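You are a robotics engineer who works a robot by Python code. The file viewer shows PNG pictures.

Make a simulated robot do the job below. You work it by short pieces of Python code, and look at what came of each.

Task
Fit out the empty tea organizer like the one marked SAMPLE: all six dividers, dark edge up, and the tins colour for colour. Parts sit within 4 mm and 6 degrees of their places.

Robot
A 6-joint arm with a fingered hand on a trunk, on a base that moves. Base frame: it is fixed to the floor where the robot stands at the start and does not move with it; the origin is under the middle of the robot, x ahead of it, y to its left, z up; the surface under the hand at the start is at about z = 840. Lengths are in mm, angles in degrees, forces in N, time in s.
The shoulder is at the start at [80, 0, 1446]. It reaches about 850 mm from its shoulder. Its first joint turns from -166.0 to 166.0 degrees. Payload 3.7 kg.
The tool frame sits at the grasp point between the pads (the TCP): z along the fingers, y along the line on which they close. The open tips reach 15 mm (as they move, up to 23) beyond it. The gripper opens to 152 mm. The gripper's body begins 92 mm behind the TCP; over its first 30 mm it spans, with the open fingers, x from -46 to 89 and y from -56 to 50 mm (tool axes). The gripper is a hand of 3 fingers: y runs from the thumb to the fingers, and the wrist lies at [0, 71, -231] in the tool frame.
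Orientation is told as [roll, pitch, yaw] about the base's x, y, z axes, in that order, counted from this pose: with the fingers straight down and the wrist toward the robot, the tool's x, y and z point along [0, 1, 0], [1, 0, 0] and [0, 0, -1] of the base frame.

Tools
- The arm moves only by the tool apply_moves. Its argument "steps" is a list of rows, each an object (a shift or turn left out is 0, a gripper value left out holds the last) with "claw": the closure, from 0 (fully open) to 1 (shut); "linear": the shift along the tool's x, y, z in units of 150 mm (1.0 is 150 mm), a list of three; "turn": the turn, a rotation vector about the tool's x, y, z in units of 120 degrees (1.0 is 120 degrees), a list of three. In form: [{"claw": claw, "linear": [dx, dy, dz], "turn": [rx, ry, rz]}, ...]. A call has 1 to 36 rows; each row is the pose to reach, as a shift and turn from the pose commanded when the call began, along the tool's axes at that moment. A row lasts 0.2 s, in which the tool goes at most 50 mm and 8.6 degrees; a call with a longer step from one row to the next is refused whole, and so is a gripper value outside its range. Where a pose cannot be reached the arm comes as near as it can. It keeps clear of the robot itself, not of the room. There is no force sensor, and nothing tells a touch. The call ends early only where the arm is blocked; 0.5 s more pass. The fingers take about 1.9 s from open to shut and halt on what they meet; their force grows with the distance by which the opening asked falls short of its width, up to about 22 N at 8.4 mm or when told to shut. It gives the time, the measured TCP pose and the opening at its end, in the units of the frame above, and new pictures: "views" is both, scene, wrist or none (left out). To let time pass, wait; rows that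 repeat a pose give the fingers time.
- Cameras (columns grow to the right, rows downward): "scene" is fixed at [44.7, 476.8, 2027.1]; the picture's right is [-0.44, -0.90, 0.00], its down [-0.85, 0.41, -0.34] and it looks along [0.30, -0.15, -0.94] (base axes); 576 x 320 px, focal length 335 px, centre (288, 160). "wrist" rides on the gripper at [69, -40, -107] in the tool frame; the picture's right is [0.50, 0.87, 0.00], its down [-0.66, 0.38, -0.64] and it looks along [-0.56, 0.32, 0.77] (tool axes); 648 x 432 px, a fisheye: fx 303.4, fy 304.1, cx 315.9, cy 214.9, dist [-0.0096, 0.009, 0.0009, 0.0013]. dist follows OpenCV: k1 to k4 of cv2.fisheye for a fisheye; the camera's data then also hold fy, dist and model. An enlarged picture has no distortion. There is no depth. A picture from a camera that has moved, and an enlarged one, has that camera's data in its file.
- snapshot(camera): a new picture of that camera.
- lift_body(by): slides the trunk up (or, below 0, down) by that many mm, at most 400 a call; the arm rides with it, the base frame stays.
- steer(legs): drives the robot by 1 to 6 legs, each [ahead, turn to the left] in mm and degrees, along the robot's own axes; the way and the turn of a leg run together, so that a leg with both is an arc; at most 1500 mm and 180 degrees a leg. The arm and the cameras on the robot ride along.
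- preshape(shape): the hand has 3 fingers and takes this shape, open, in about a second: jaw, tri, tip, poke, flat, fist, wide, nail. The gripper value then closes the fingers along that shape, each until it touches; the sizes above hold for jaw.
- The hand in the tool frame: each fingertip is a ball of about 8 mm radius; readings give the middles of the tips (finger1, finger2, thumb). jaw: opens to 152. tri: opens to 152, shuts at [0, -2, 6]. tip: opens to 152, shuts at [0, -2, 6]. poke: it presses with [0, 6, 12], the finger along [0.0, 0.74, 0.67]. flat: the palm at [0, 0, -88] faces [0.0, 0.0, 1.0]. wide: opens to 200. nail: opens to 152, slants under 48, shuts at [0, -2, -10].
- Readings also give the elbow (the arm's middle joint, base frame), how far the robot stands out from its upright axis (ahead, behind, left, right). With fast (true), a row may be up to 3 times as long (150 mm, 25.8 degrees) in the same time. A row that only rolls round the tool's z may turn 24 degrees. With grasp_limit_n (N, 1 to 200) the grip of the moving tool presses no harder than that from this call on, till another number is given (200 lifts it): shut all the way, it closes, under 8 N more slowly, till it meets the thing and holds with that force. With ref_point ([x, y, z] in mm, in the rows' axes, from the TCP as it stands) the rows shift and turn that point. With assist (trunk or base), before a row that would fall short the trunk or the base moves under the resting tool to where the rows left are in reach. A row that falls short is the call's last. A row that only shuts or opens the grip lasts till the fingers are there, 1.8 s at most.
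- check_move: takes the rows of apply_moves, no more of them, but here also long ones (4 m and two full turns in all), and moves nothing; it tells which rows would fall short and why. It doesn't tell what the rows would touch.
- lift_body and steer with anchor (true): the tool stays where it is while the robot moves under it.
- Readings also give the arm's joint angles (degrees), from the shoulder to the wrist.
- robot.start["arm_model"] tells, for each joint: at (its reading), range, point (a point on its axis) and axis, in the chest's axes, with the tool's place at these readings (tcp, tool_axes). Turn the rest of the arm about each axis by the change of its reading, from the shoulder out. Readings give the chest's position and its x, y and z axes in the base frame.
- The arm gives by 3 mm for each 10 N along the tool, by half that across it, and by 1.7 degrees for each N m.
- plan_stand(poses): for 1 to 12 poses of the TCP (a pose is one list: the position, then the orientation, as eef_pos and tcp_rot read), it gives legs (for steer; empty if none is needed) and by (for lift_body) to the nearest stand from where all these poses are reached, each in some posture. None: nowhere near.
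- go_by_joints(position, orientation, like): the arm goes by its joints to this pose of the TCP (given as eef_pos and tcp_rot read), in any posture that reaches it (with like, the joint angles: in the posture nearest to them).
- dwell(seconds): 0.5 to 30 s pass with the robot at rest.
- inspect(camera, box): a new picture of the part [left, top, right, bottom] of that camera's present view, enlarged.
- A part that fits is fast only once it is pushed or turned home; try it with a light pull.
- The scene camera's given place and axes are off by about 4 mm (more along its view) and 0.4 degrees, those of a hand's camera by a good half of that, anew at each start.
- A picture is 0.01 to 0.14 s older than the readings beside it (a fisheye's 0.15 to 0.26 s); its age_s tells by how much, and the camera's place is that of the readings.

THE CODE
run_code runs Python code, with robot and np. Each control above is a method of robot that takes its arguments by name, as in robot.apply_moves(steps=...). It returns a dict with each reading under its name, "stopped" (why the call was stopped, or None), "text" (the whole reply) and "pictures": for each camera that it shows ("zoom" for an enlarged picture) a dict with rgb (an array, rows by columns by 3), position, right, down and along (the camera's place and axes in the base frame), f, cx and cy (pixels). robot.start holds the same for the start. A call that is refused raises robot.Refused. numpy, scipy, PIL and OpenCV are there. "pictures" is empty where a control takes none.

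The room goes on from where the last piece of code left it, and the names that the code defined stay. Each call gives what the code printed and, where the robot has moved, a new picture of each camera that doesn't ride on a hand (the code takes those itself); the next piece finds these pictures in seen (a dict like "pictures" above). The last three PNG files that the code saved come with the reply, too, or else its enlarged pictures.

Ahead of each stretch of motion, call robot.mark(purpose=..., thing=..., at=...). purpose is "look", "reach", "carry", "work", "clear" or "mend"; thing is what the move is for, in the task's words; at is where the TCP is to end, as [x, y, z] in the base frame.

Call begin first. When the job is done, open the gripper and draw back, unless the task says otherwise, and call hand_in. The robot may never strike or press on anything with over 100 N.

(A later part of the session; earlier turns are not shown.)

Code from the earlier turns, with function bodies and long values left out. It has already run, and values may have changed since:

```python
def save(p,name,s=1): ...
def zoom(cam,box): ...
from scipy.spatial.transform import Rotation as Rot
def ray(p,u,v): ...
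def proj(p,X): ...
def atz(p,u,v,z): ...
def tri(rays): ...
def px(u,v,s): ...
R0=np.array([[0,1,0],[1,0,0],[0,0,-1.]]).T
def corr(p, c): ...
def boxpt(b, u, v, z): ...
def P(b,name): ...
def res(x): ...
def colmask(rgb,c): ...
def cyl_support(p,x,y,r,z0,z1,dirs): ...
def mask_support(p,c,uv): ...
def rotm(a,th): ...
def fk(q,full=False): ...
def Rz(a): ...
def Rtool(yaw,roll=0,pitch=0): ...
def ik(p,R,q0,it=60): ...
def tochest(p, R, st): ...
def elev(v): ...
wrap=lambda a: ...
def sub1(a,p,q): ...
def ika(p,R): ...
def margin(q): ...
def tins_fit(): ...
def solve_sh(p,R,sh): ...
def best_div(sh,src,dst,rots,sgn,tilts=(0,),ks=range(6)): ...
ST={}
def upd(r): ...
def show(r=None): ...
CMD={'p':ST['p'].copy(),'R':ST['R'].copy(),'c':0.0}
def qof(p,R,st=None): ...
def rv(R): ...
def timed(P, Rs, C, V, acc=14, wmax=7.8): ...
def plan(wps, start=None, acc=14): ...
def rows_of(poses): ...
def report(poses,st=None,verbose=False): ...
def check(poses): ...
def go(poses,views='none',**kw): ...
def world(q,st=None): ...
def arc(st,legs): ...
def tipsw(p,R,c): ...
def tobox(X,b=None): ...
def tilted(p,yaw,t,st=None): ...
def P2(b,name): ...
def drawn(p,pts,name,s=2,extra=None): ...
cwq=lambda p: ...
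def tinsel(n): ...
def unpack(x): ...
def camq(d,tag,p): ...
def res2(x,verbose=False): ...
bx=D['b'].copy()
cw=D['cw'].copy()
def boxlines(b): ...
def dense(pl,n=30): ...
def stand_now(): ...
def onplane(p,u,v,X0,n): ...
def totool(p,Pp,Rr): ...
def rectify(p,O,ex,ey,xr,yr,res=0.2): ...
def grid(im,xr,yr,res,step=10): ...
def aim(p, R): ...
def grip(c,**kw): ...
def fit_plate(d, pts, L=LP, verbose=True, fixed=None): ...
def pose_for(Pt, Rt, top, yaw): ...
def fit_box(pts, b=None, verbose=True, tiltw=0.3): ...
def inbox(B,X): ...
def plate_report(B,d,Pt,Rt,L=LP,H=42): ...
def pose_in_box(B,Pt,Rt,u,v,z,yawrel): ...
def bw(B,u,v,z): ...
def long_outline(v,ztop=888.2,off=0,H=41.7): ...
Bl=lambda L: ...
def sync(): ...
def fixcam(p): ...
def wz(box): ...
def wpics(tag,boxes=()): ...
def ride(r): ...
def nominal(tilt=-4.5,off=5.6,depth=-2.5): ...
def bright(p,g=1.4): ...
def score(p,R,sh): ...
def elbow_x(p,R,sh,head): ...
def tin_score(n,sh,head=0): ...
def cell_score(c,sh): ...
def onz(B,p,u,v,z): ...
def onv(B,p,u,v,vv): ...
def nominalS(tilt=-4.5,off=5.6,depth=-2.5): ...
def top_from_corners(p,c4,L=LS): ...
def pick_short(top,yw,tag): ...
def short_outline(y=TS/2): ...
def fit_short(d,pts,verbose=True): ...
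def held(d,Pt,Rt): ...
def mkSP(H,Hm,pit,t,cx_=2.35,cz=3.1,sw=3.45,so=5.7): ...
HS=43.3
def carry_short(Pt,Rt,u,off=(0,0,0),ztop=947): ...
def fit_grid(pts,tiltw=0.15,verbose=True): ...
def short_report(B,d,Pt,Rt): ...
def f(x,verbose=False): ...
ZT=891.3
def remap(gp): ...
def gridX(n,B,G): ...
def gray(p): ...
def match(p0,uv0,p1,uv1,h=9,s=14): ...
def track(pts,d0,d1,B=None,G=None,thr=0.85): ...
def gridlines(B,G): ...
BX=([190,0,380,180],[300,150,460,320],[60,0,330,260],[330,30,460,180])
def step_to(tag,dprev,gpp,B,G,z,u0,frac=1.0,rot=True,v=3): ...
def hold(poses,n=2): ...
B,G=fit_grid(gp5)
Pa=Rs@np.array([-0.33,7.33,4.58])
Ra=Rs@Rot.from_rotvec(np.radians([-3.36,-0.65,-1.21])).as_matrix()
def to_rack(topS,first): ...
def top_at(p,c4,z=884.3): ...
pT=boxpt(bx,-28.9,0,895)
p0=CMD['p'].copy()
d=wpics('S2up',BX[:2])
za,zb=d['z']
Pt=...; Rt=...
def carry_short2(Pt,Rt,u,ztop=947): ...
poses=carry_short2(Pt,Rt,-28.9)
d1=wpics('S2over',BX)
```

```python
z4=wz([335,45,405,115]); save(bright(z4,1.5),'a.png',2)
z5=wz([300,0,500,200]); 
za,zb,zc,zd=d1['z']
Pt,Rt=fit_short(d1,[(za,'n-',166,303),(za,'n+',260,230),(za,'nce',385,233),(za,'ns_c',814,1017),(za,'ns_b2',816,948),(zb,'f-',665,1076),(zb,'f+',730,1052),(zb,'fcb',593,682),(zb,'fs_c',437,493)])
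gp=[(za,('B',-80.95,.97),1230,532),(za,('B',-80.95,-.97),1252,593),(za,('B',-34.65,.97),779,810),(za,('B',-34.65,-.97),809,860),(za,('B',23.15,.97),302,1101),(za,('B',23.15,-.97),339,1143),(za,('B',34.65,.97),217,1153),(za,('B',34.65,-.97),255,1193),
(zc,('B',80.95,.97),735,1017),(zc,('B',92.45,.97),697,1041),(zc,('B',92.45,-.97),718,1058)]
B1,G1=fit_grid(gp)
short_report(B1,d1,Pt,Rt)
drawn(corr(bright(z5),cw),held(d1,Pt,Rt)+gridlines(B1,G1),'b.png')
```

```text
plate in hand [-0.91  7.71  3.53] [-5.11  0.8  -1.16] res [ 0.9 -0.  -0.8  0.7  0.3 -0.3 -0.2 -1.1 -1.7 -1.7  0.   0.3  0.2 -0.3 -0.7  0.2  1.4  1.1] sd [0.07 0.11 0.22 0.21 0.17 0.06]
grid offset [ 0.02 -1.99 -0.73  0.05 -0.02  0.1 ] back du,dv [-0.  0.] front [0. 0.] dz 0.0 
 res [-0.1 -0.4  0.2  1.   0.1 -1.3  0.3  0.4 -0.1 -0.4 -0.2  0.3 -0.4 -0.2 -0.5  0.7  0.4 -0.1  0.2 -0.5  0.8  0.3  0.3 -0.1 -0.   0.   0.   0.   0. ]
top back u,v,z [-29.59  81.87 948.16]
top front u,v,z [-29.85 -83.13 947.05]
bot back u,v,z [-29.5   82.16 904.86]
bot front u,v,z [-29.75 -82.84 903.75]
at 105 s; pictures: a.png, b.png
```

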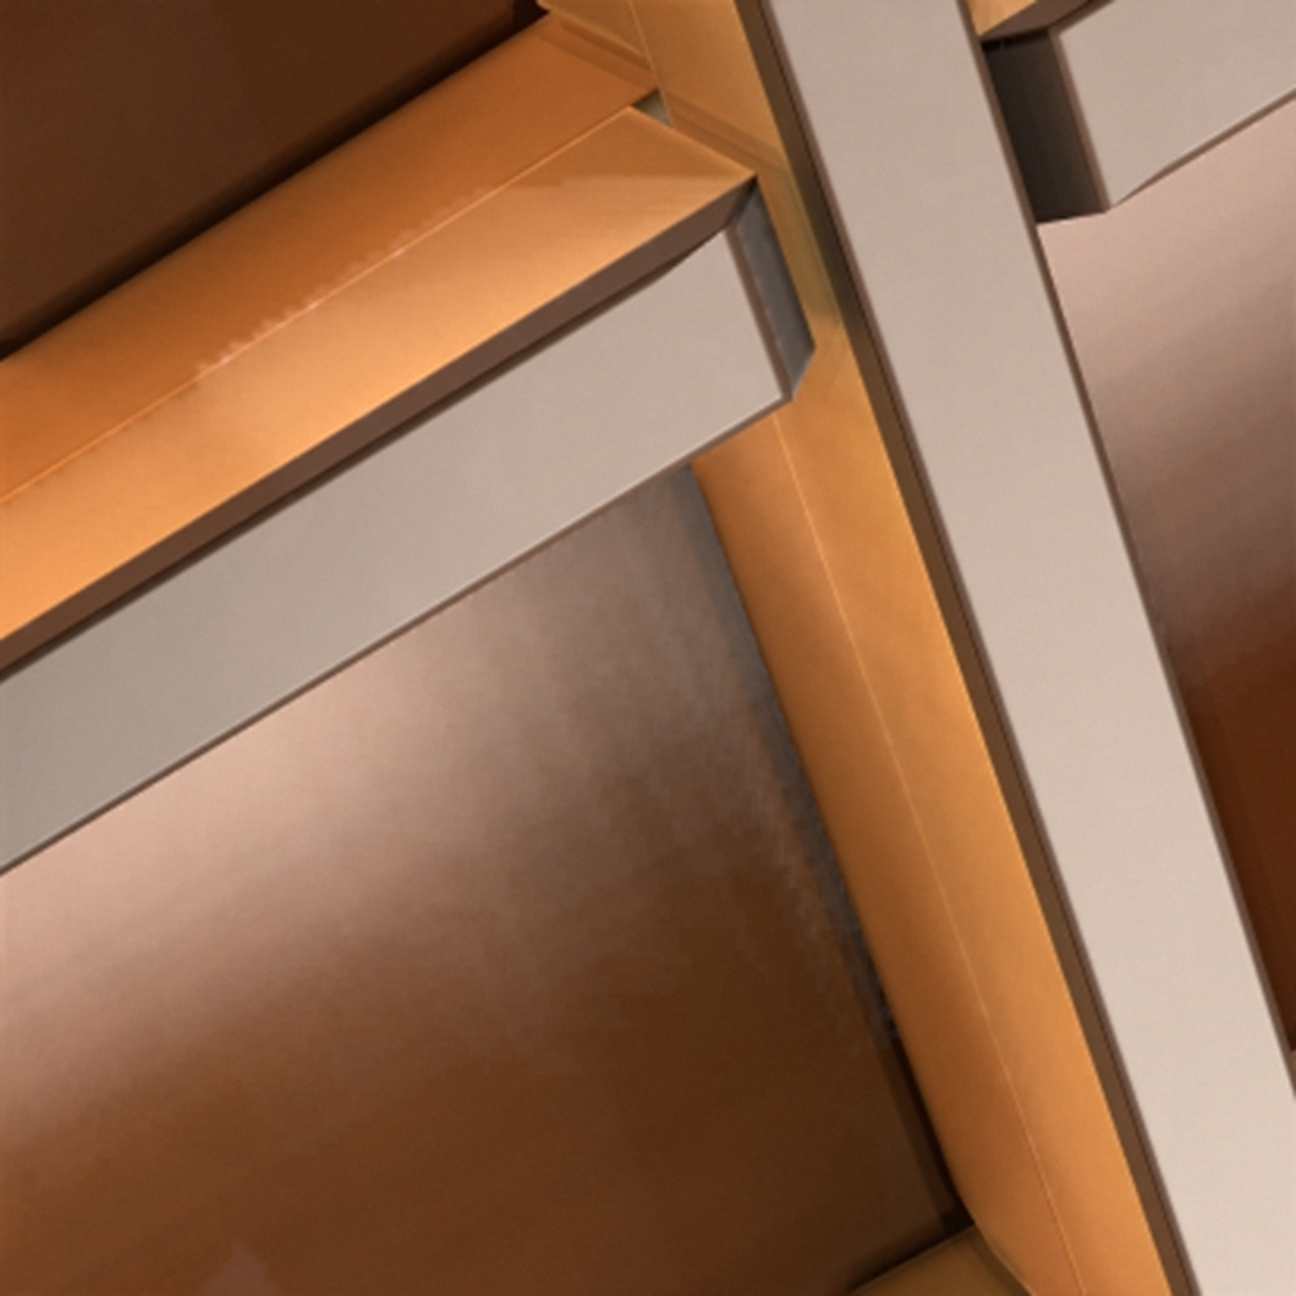

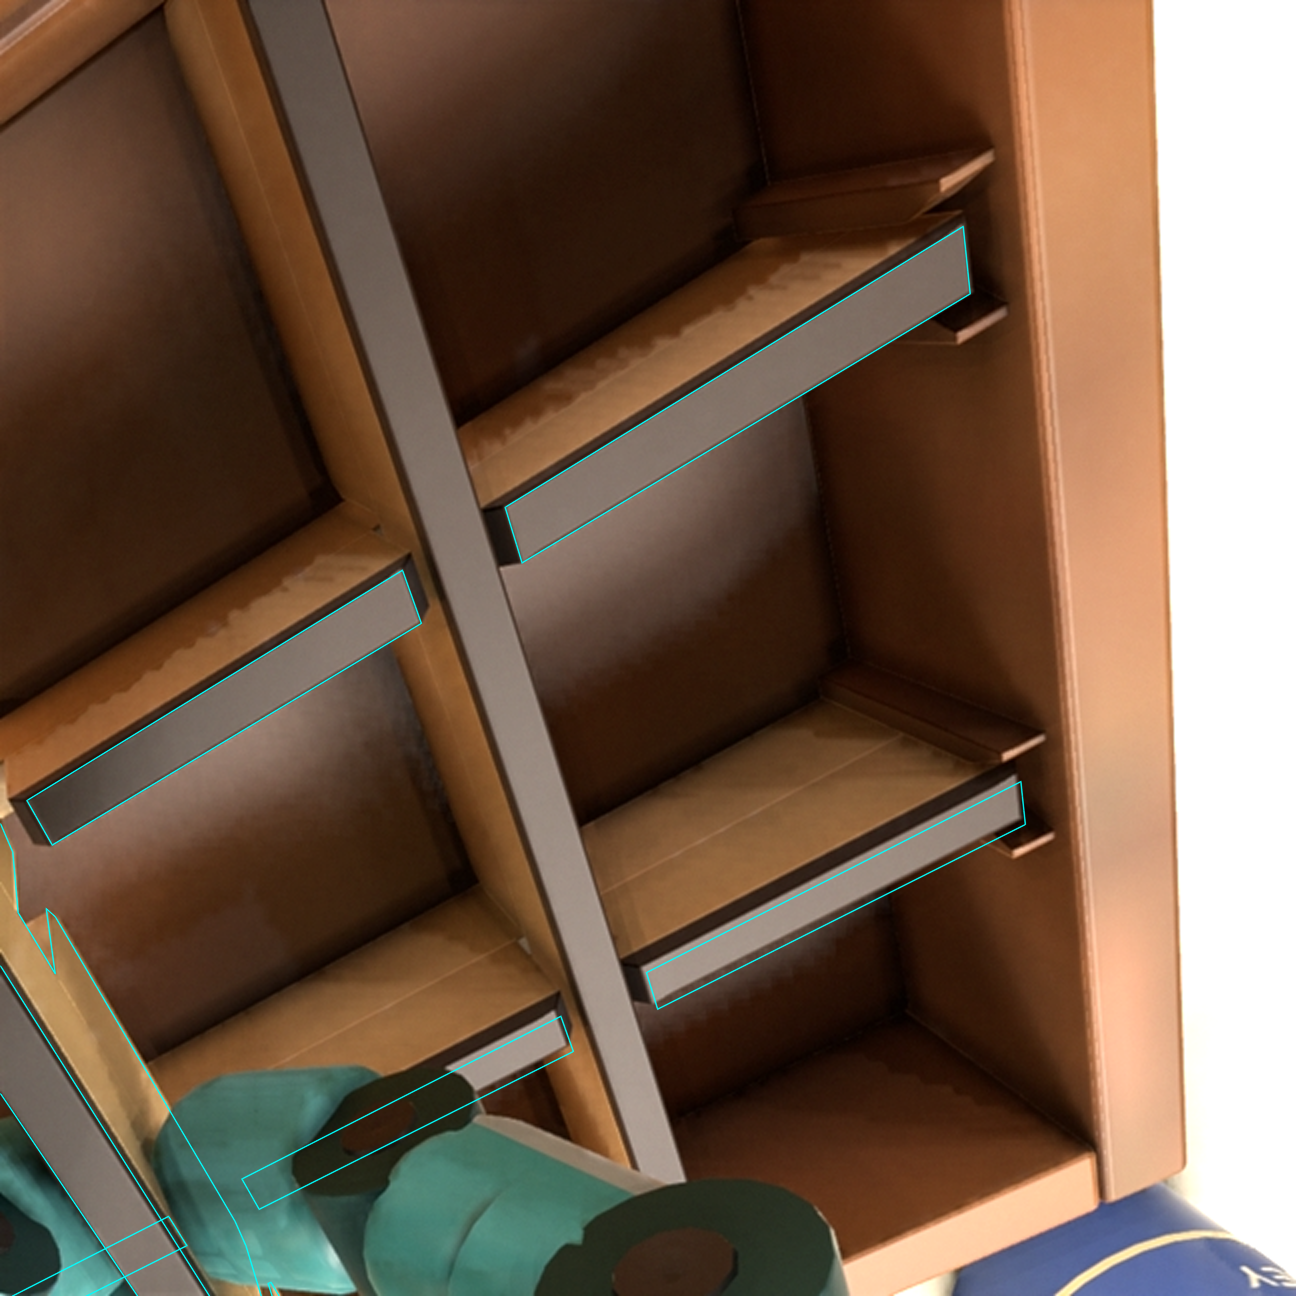

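```python
gp2=gp+[(z5,('B',-80.95,.97),402,571),(z5,('B',-80.95,-.97),421,623),(z5,('B',-92.45,.97),506,507),(z5,('B',-92.45,-.97),522,561),(z5,('B',-138.67,.97),963,227),(z5,('B',-138.67,-.97),970,293),
(z5,('F',-80.95,.97),557,1009),(z5,('F',-80.95,-.97),570,1043),(z5,('F',-92.45,.97),642,964),(z5,('F',-92.45,-.97),654,1001),(z5,('F',-138.67,.97),1017,775),(z5,('F',-138.67,-.97),1022,817)]
B1,G1=fit_grid(gp2); short_report(B1,d1,Pt,Rt)
names=['rRFBi','rRFBw','rRFFw','rRFFi','rRBBi','rRBBw','rRBFi','rRBFw']
for n in names:
    try:
        X=P2(bx,n); t=tobox(X)[0]; print(n,t,((proj(corr(z5,cw),bw(B1,*t))[0]+.5)*2-.5).round(0))
    except Exception as e: print(n,e)
drawn(corr(bright(z5),cw),gridlines(B1,G1)+[dense(np.array([bw(B1,u,v,895) for u,v in[(141.5,83.85),(-141.5,83.85),(-141.5,-83.85),(141.5,-83.85)]]),8)],'b.png')
drawn(corr(bright(zb),cw),gridlines(B1,G1)+[dense(np.array([bw(B1,u,v,895) for u,v in[(-141.5,-83.85),(141.5,-83.85)]]),8)],'a.png')
```

```text
grid offset [ 0.57 -2.09 -0.77  0.05 -0.1   0.08] back du,dv [-0.07 -0.55] front [0.07 0.56] dz 0.01 
 res [ 0.  -0.4  0.3  1.   0.2 -1.4  0.4  0.4 -0.1 -0.6 -0.1  0.2 -0.4 -0.3 -0.4  0.6  0.3 -0.2  0.1 -0.5  0.8  0.2  0.1 -0.7  0.1 -0.  -0.6 -0.1 -0.1  0.8 -0.2
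 -0.3 -0.2  0.4 -0.2  0.  -0.4  0.9  0.3  0.7 -0.2  0.6  0.4 -1.1  0.1 -0.4  0.4 -0.7 -0.1 -0.9  0.1  0.9  0. ]
top back u,v,z [-29.58  81.4  948.11]
top front u,v,z [-29.9  -83.6  947.22]
bot back u,v,z [-29.5   81.63 904.81]
bot front u,v,z [-29.83 -83.37 903.92]
rRFBi [-136.85  -22.47  891.3 ] [1000.  758.]
rRFBw [-141.5   -22.47  891.3 ] [1041.  737.]
rRFFw [-141.5  -35.4  891.3] [1050.  835.]
rRFFi [-136.85  -35.41  891.3 ] [1011.  854.]
rRBBi [-136.85   35.41  891.3 ] [937. 188.]
rRBBw [-141.5    35.41  891.3 ] [988. 156.]
rRBFi [-136.85   22.47  891.3 ] [954. 339.]
rRBFw [-141.5    22.47  891.3 ] [1002.  311.]
at 105 s; pictures: b.png, a.png
```

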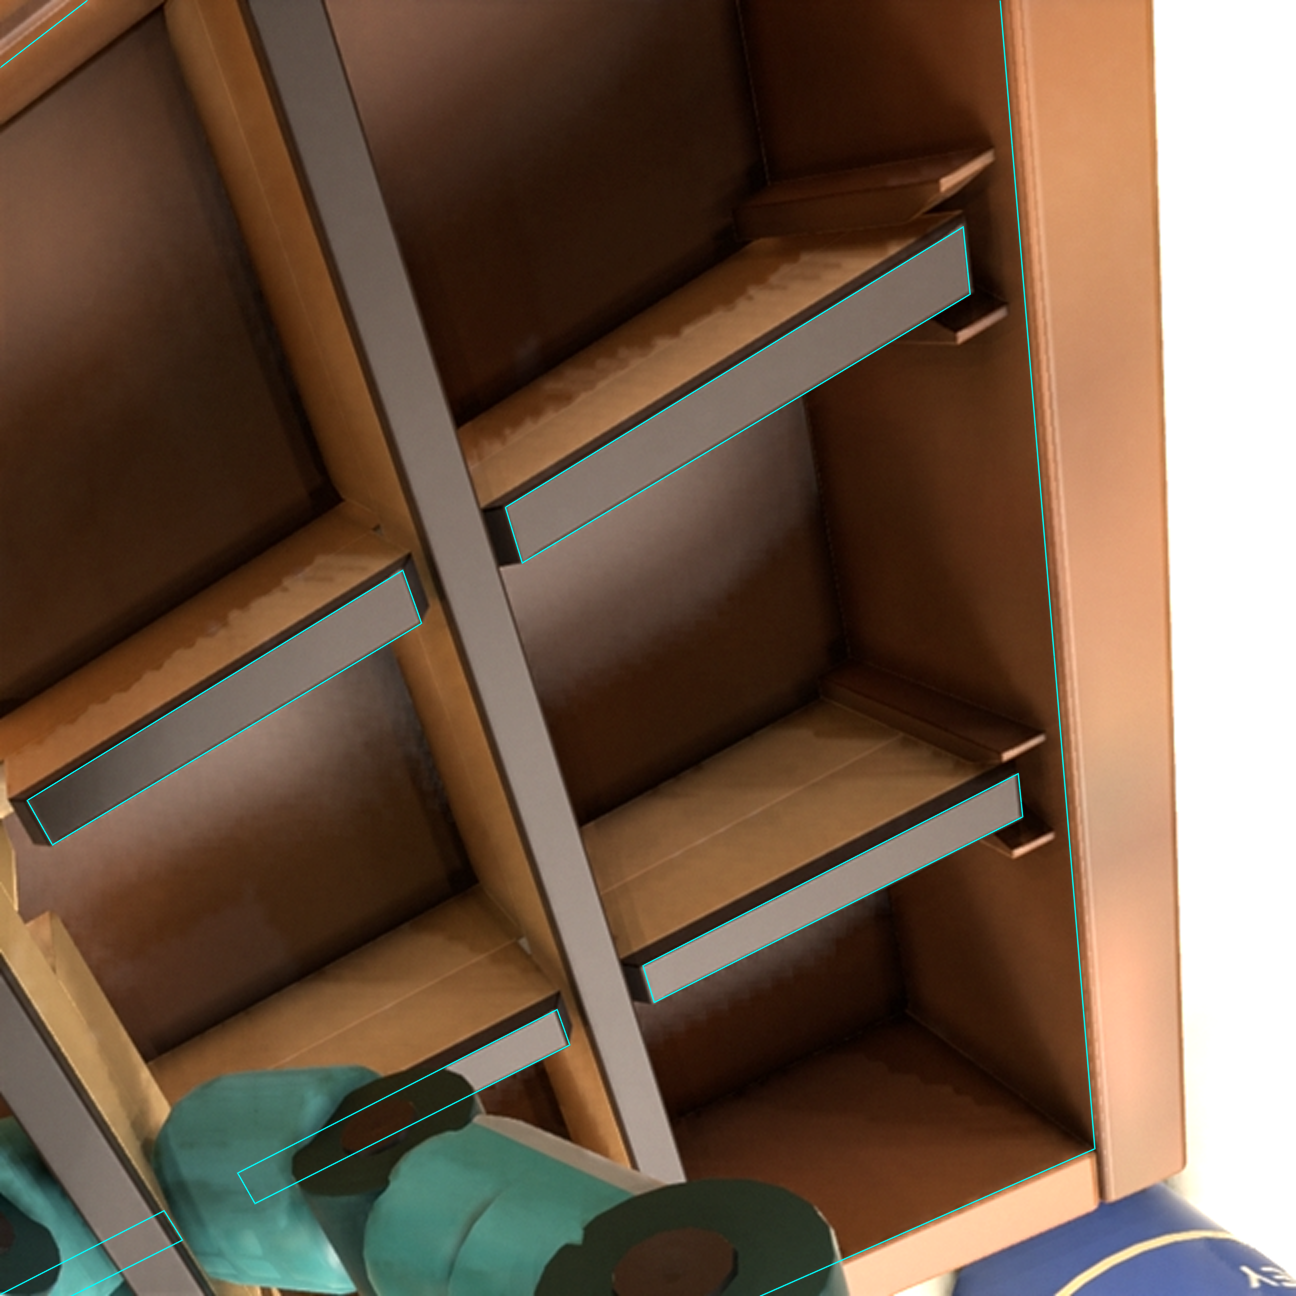

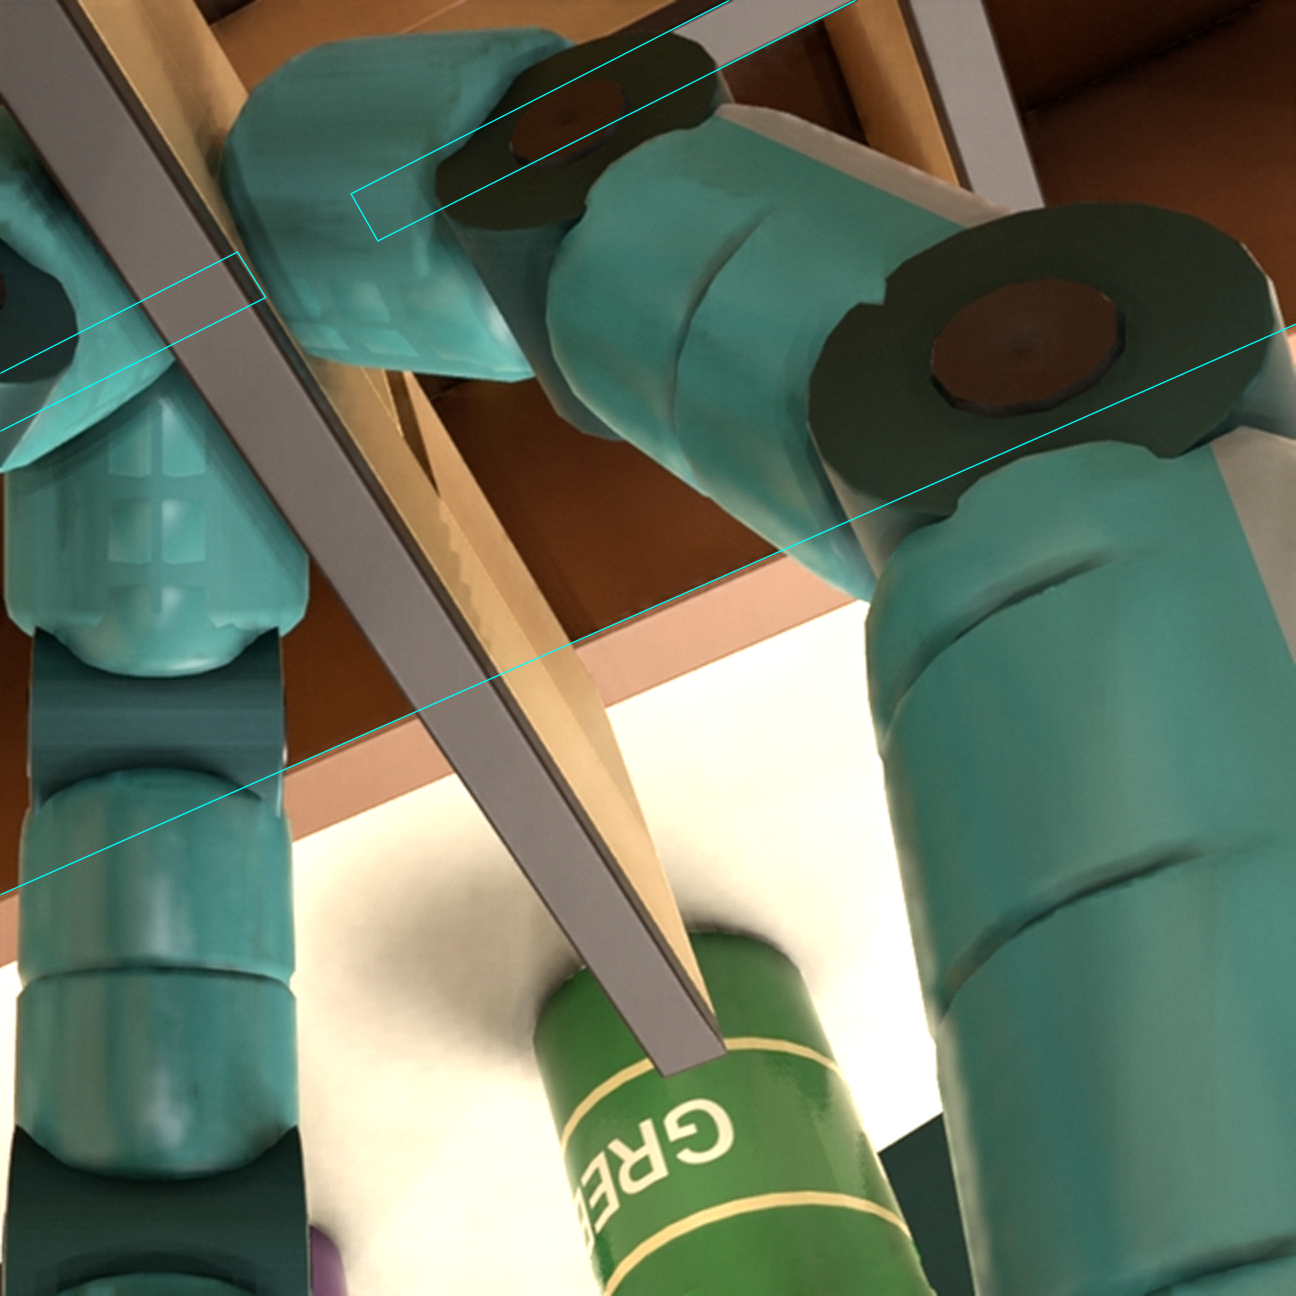

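```python
def lower_short(Bq,u,ztops,v=0.1,vel=(6,7)):
    w=[]
    for z,s in zip(ztops,vel):
        p,R=pose_in_box(Bq,Pt,Rt,u,v,z,-90); w.append(dict(p=p,R=R,v=s,r=2))
    poses=hold(plan(w)); report(poses); return go(poses)
r=lower_short(B1,-28.9,[942,928],vel=(5,6))
d2=wpics('S2rim',BX)
short_report(B1,d2,Pt,Rt)
for i,nm in enumerate(['a.png','b.png']):
    drawn(corr(bright(d2['z'][i]),cw),held(d2,Pt,Rt)+gridlines(B1,G1),nm)
```

```text
rows 6 joint margins [ 62.  94.  65. 131.  23.  55.] max step 0.9
err [-0.9 -0.7  1.3] [ 0.12 -0.15  0.19]
t 106.1 pos [527.0, -95.1, 924.3] rot [3.9, -3.0, -163.4] w 2.0 stopped None
 q [102.1, 29.6, 0.0, 79.2, 32.8, -90.1, 115.4] base [133.3, 205.2, 49.9] chest [133.7, 202.9, 1387.2]
 tips [[11.7, 6.7, 6.1], [-5.5, 3.0, 5.7], [0.3, -6.0, 4.9]]
top back u,v,z [-28.9  82.6 928. ]
top front u,v,z [-28.9 -82.4 928. ]
bot back u,v,z [-28.9  82.6 884.7]
bot front u,v,z [-28.9 -82.4 884.7]
at 106 s; pictures: scene, a.png, b.png
```

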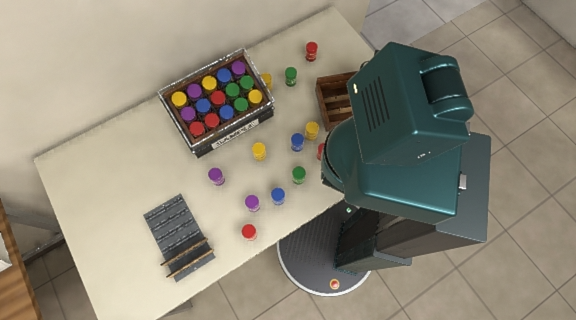

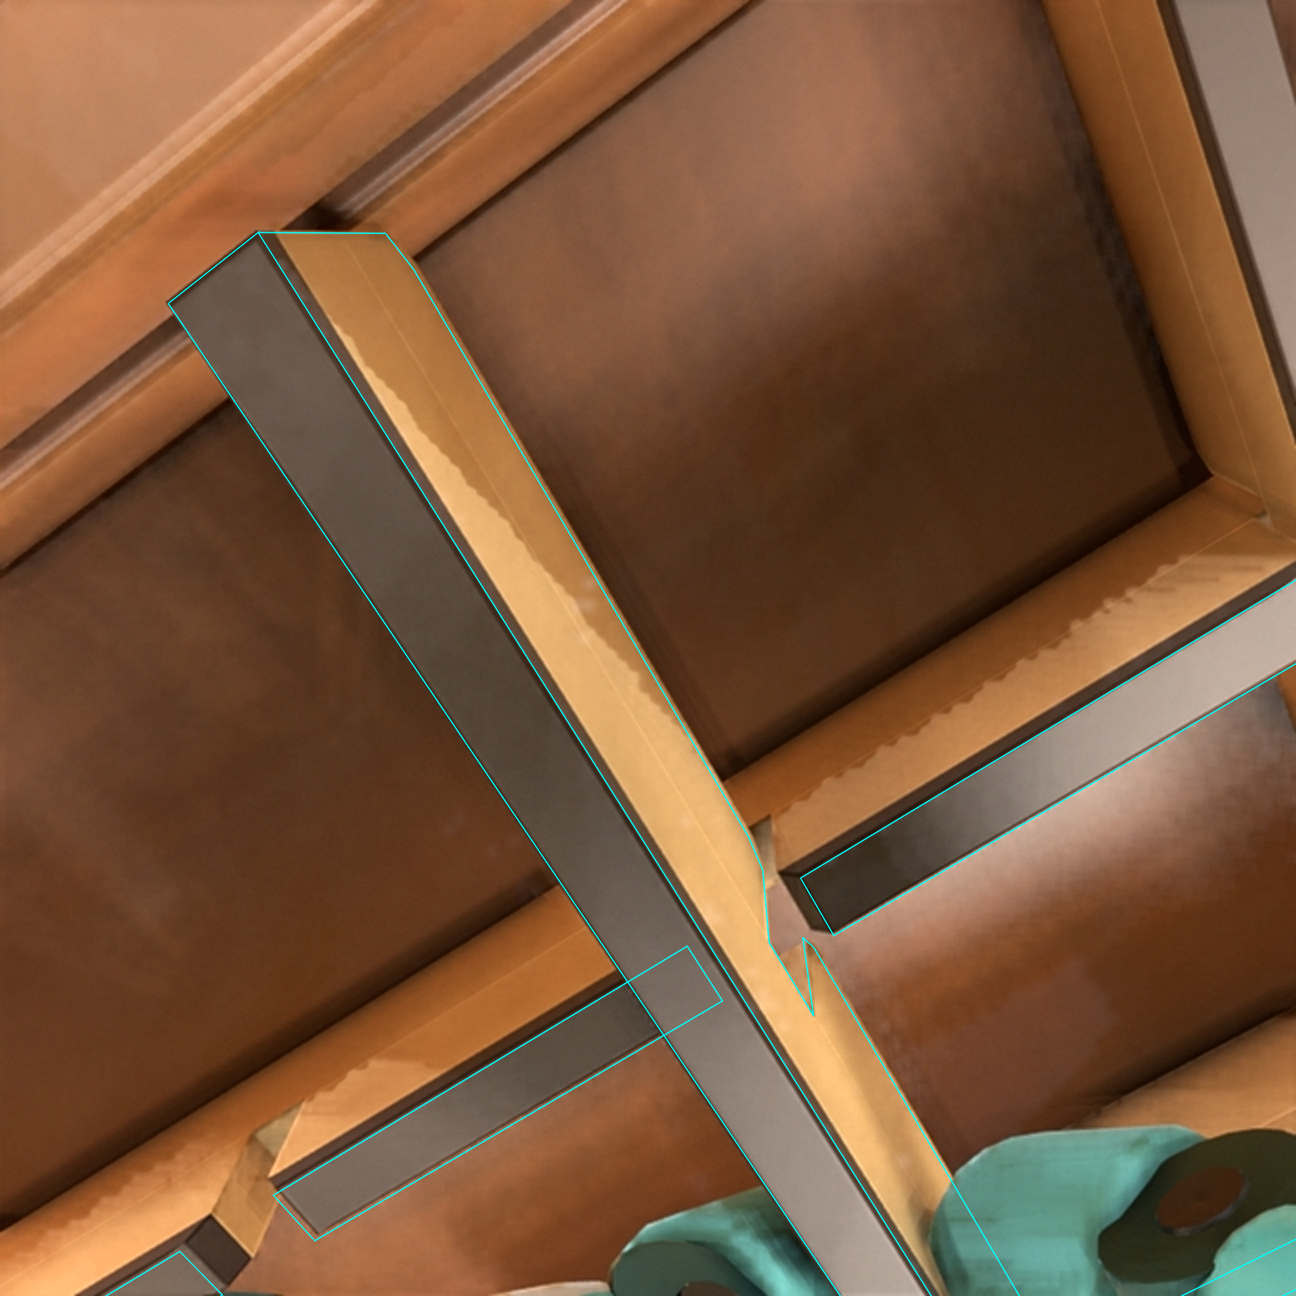

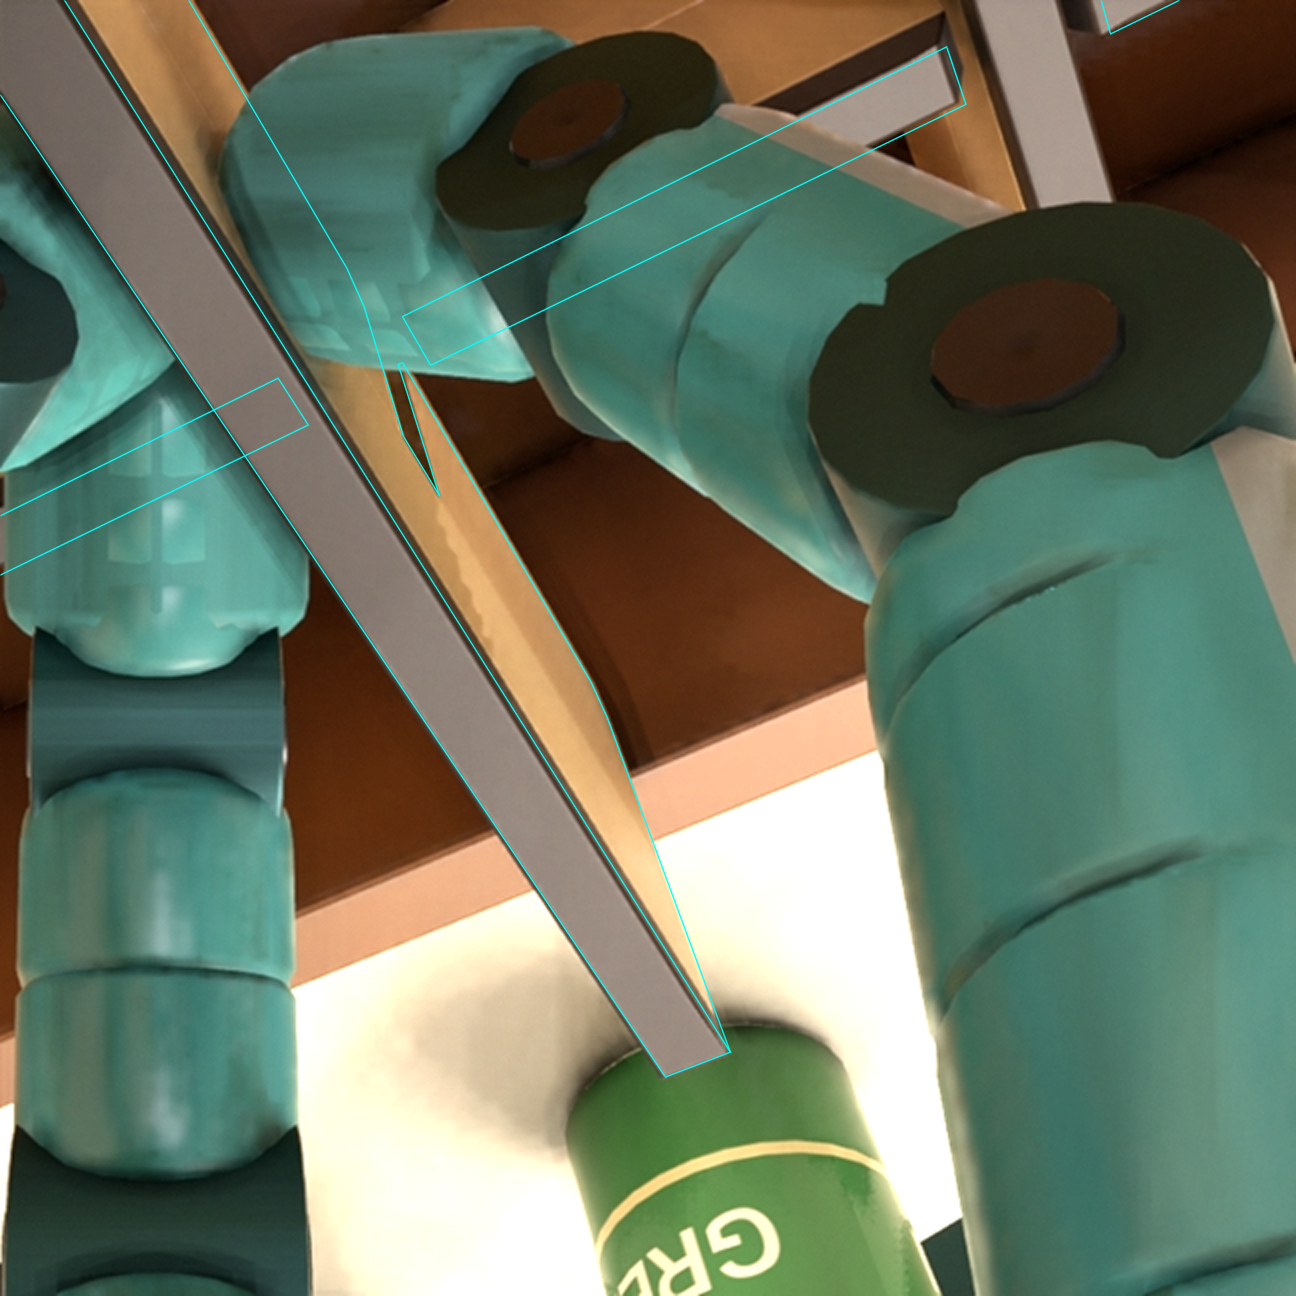

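```python
def seat_short(Bq,u,tag,v=0.1):
    p,R=pose_in_box(Bq,Pt,Rt,u,v,899.5,-90)
    r=go(plan([dict(p=p,R=R,v=8)]))
    pr=p+[0,0,2]
    robot.mark(purpose='clear',thing='short divider',at=pr.tolist())
    r=go([(p,R,0.95),(pr,R,0.90),(pr,R,0.90)])
    d=wpics(tag,BX)
    for i,nm in enumerate(['a.png','b.png']):
        drawn(corr(bright(d['z'][i]),cw),gridlines(Bq,G1)+[dense(np.array([bw(Bq,u+a*2.95,s*82.5,ZT) for a,s in[(1,1),(1,-1),(-1,-1),(-1,1),(1,1)]]),4)],nm)
    return d
d3=seat_short(B1,-28.9,'S2done')
```

```text
err [-1.1  0.3  0.5] [ 0.12 -0.15  0.19]
t 107.4 pos [526.9, -94.0, 895.0] rot [3.9, -3.0, -163.4] w 2.0 stopped None
 q [102.1, 28.6, 0.0, 74.6, 32.9, -85.4, 112.4] base [133.3, 205.2, 49.9] chest [133.7, 202.9, 1387.2]
 tips [[11.7, 6.7, 6.1], [-5.5, 3.0, 5.7], [0.3, -6.0, 4.9]]
err [-0.9 -0.7  1.5] [ 0.12 -0.15  0.19]
t 108.9 pos [527.1, -95.0, 898.0] rot [3.9, -3.0, -163.4] w 15.4 stopped None
 q [102.1, 28.7, 0.0, 74.7, 32.8, -85.6, 112.5] base [133.3, 205.2, 49.9] chest [133.8, 202.9, 1387.2]
 tips [[14.8, 8.9, 6.6], [-11.4, 7.4, 4.5], [-0.2, -16.4, 5.6]]
at 109 s; pictures: scene, a.png, b.png
```

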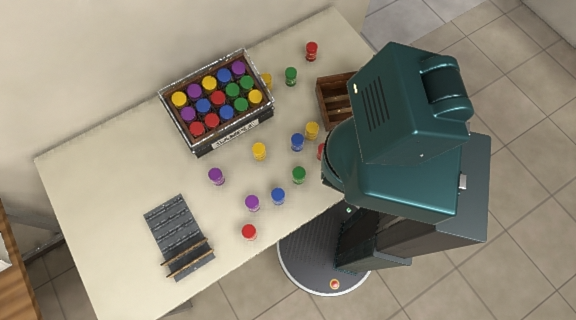

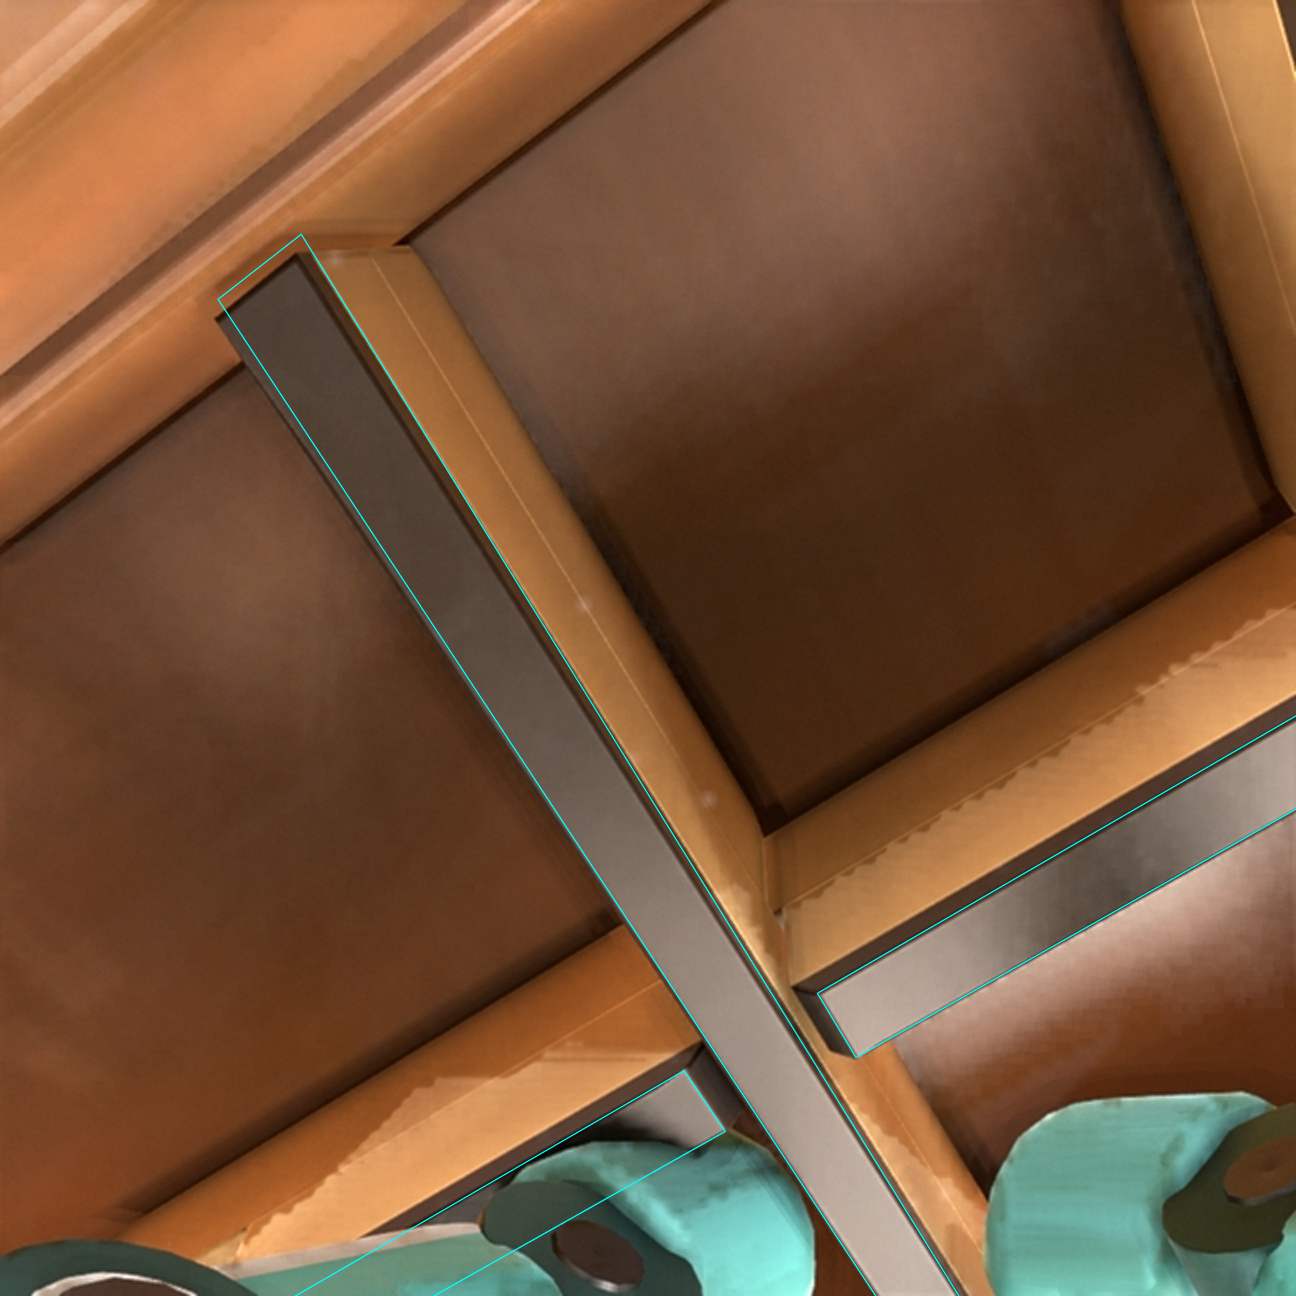

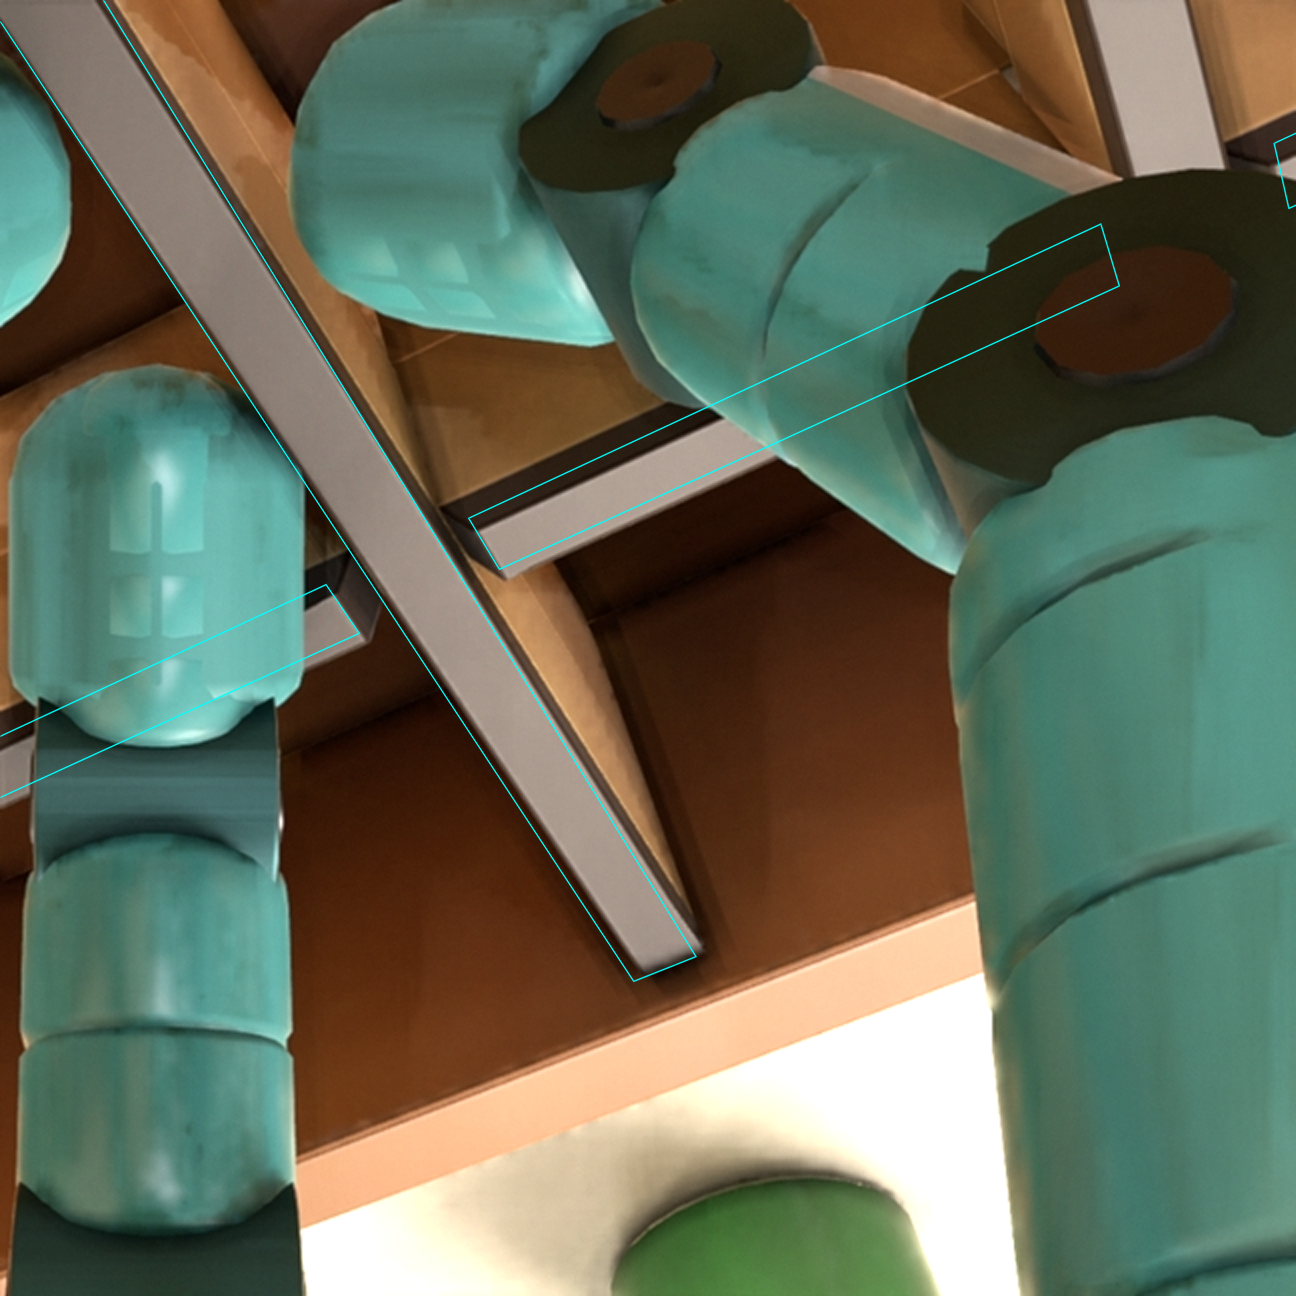

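```python
topS=np.array([286.6,746,884.8])
pg,poses=to_rack(topS,[dict(p=[476,130,965],yaw=-154,r=90)])
report(poses); check(poses)
robot.mark(purpose='reach',thing='short divider',at=pg.tolist())
r=go(poses)
d=wpics('S3pre',([130,0,560,330],))
drawn(corr(bright(d['z'][0],1.2),cw),[np.array([topS+Rz(6.9)@[a*2.95,s*82.5,0] for a,s in[(1,1),(1,-1),(-1,-1),(-1,1),(1,1)]])],'a.png')
```

```text
rows 27 joint margins [ 62.  65.  14. 127.   8.  31.] max step 9.8
every row is in reach
fingertips at the last pose, as now bent (base frame): [[299.0, 747.0, 914.0], [276.0, 733.0, 913.0], [272.0, 758.0, 912.0]]
err [ 0.8 -0.1 -2. ] [-0.18 -0.01 -0.13]
t 114.5 pos [282.1, 745.3, 915.9] rot [3.8, -2.4, -53.4] w 24.9 stopped None
 q [-24.0, 26.0, 0.0, 83.6, 27.3, -83.0, 129.0] base [133.3, 205.2, 49.9] chest [133.8, 204.1, 1387.1]
 tips [[18.5, 10.2, 5.6], [-19.9, 11.1, 5.9], [0.5, -20.9, 6.2]]
at 115 s; pictures: scene, a.png
```

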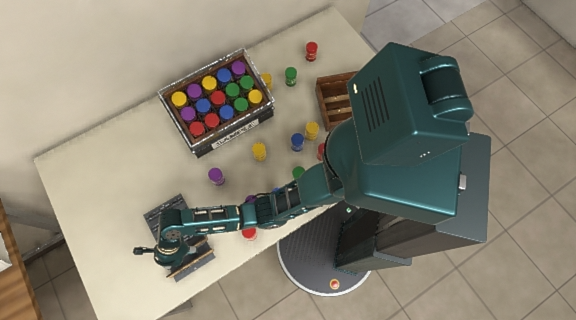

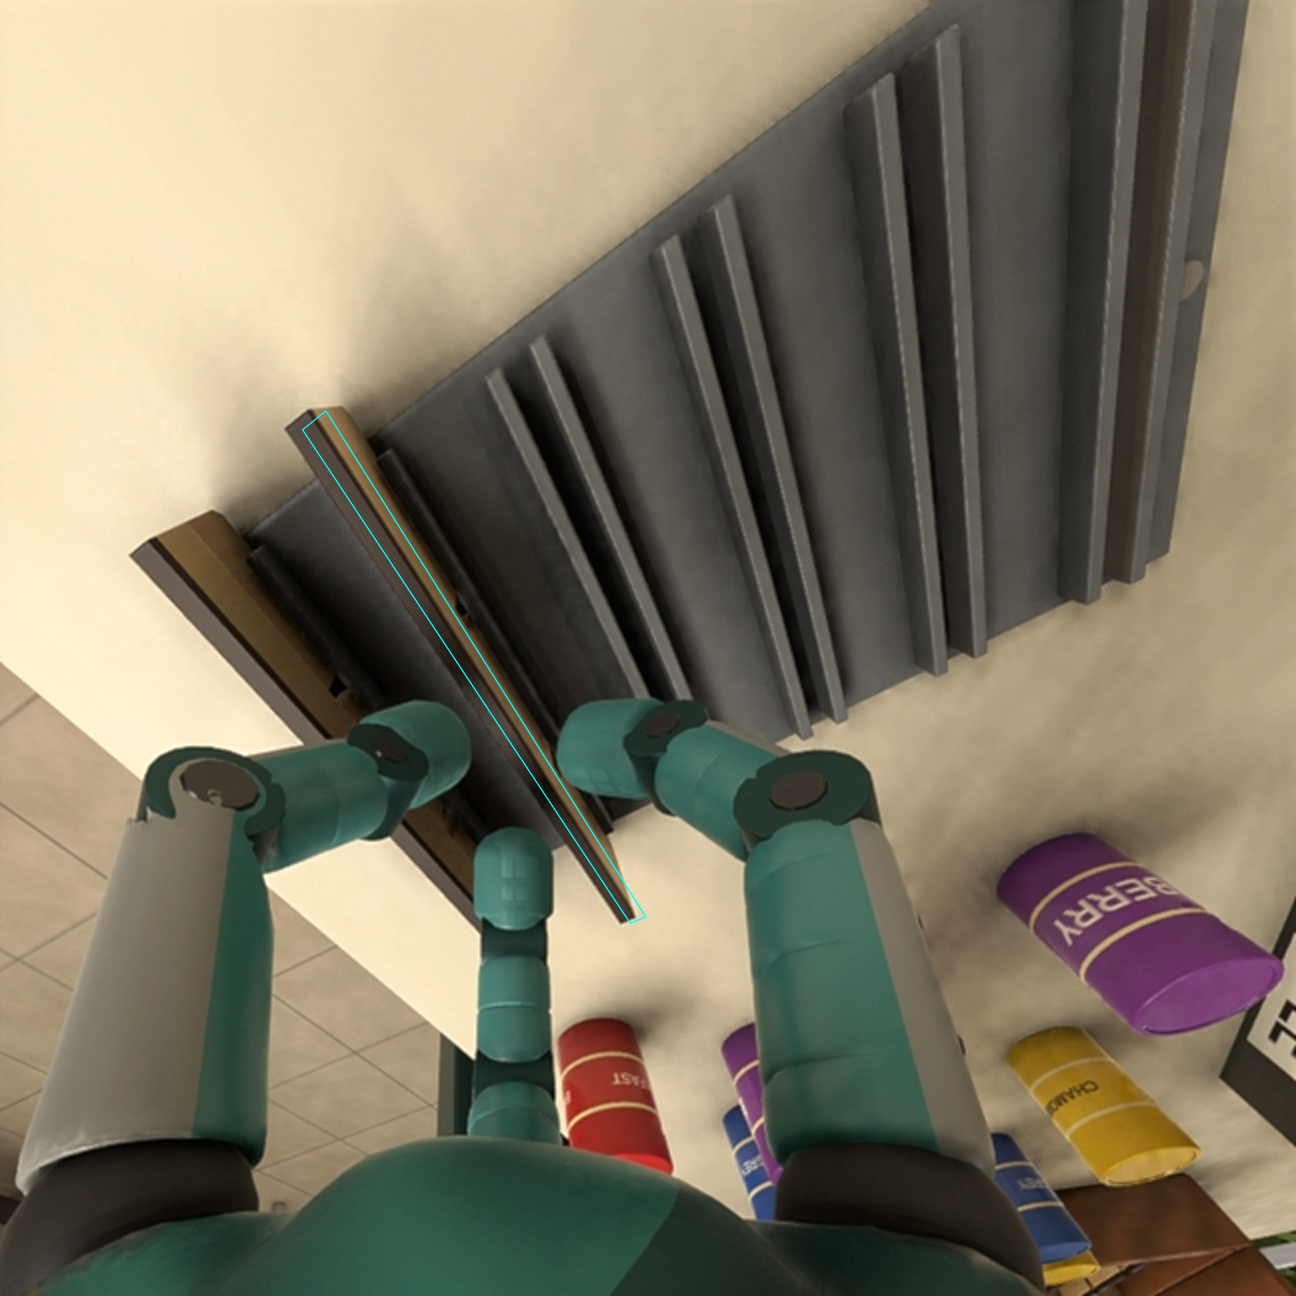

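```python
top,yw=top_at(d['z'][0],[(285,429),(309,409),(620,923),(635,917)])
top[2]=885.5
d=pick_short(top,yw,'S3')
def lift_short(u,tag):
    pT=boxpt(bx,u,0,895)
    robot.mark(purpose='carry',thing='short divider',at=pT.tolist())
    p0=CMD['p'].copy()
    r=go(hold(plan([dict(p=p0+[0,0,18],v=10,r=5),dict(p=p0+[0,0,60],v=30,r=12),dict(p=[p0[0]+10,p0[1]-14,966],v=30)]),1))
    d=wpics(tag,BX[:2])
    for i,nm in enumerate(['a.png','b.png']):
        drawn(corr(bright(d['z'][i],1.2),cw),held(d,Pt,Rt),nm)
    return d
assert ST['r']['opening']<4 if 'opening' in ST['r'] else True
d=lift_short(28.9,'S3up')
```

```text
mid [283.45 747.18 884.3 ] yaw 6.76 len 165.4
rows 5 joint margins [140.  91.  64. 136.  33.  43.] max step 2.1
err [-0.8 -1.7  0. ] [-0.24  0.07 -0.09]
t 116.8 pos [277.3, 744.8, 882.6] rot [3.7, -2.4, -53.4] w 5.6 stopped None
 q [-24.4, 24.9, 0.0, 77.8, 27.7, -76.8, 126.2] base [133.3, 205.2, 49.9] chest [133.8, 204.1, 1387.1]
 tips [[14.1, 7.9, 6.4], [-6.9, 3.7, 5.8], [-1.1, -10.0, 5.4]]
err [0.7 1.  0.1] [ 0.18  0.01 -0.08]
t 118.4 pos [288.8, 733.5, 966.1] rot [4.0, -2.1, -53.4] w 5.7 stopped None
 q [-22.5, 26.6, 0.0, 93.6, 27.8, -92.8, 132.7] base [133.3, 205.2, 49.9] chest [133.8, 203.9, 1387.1]
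 tips [[11.8, 6.8, 6.0], [-6.4, 2.7, 5.5], [-0.6, -6.3, 4.4]]
at 118 s; pictures: scene, a.png, b.png
```

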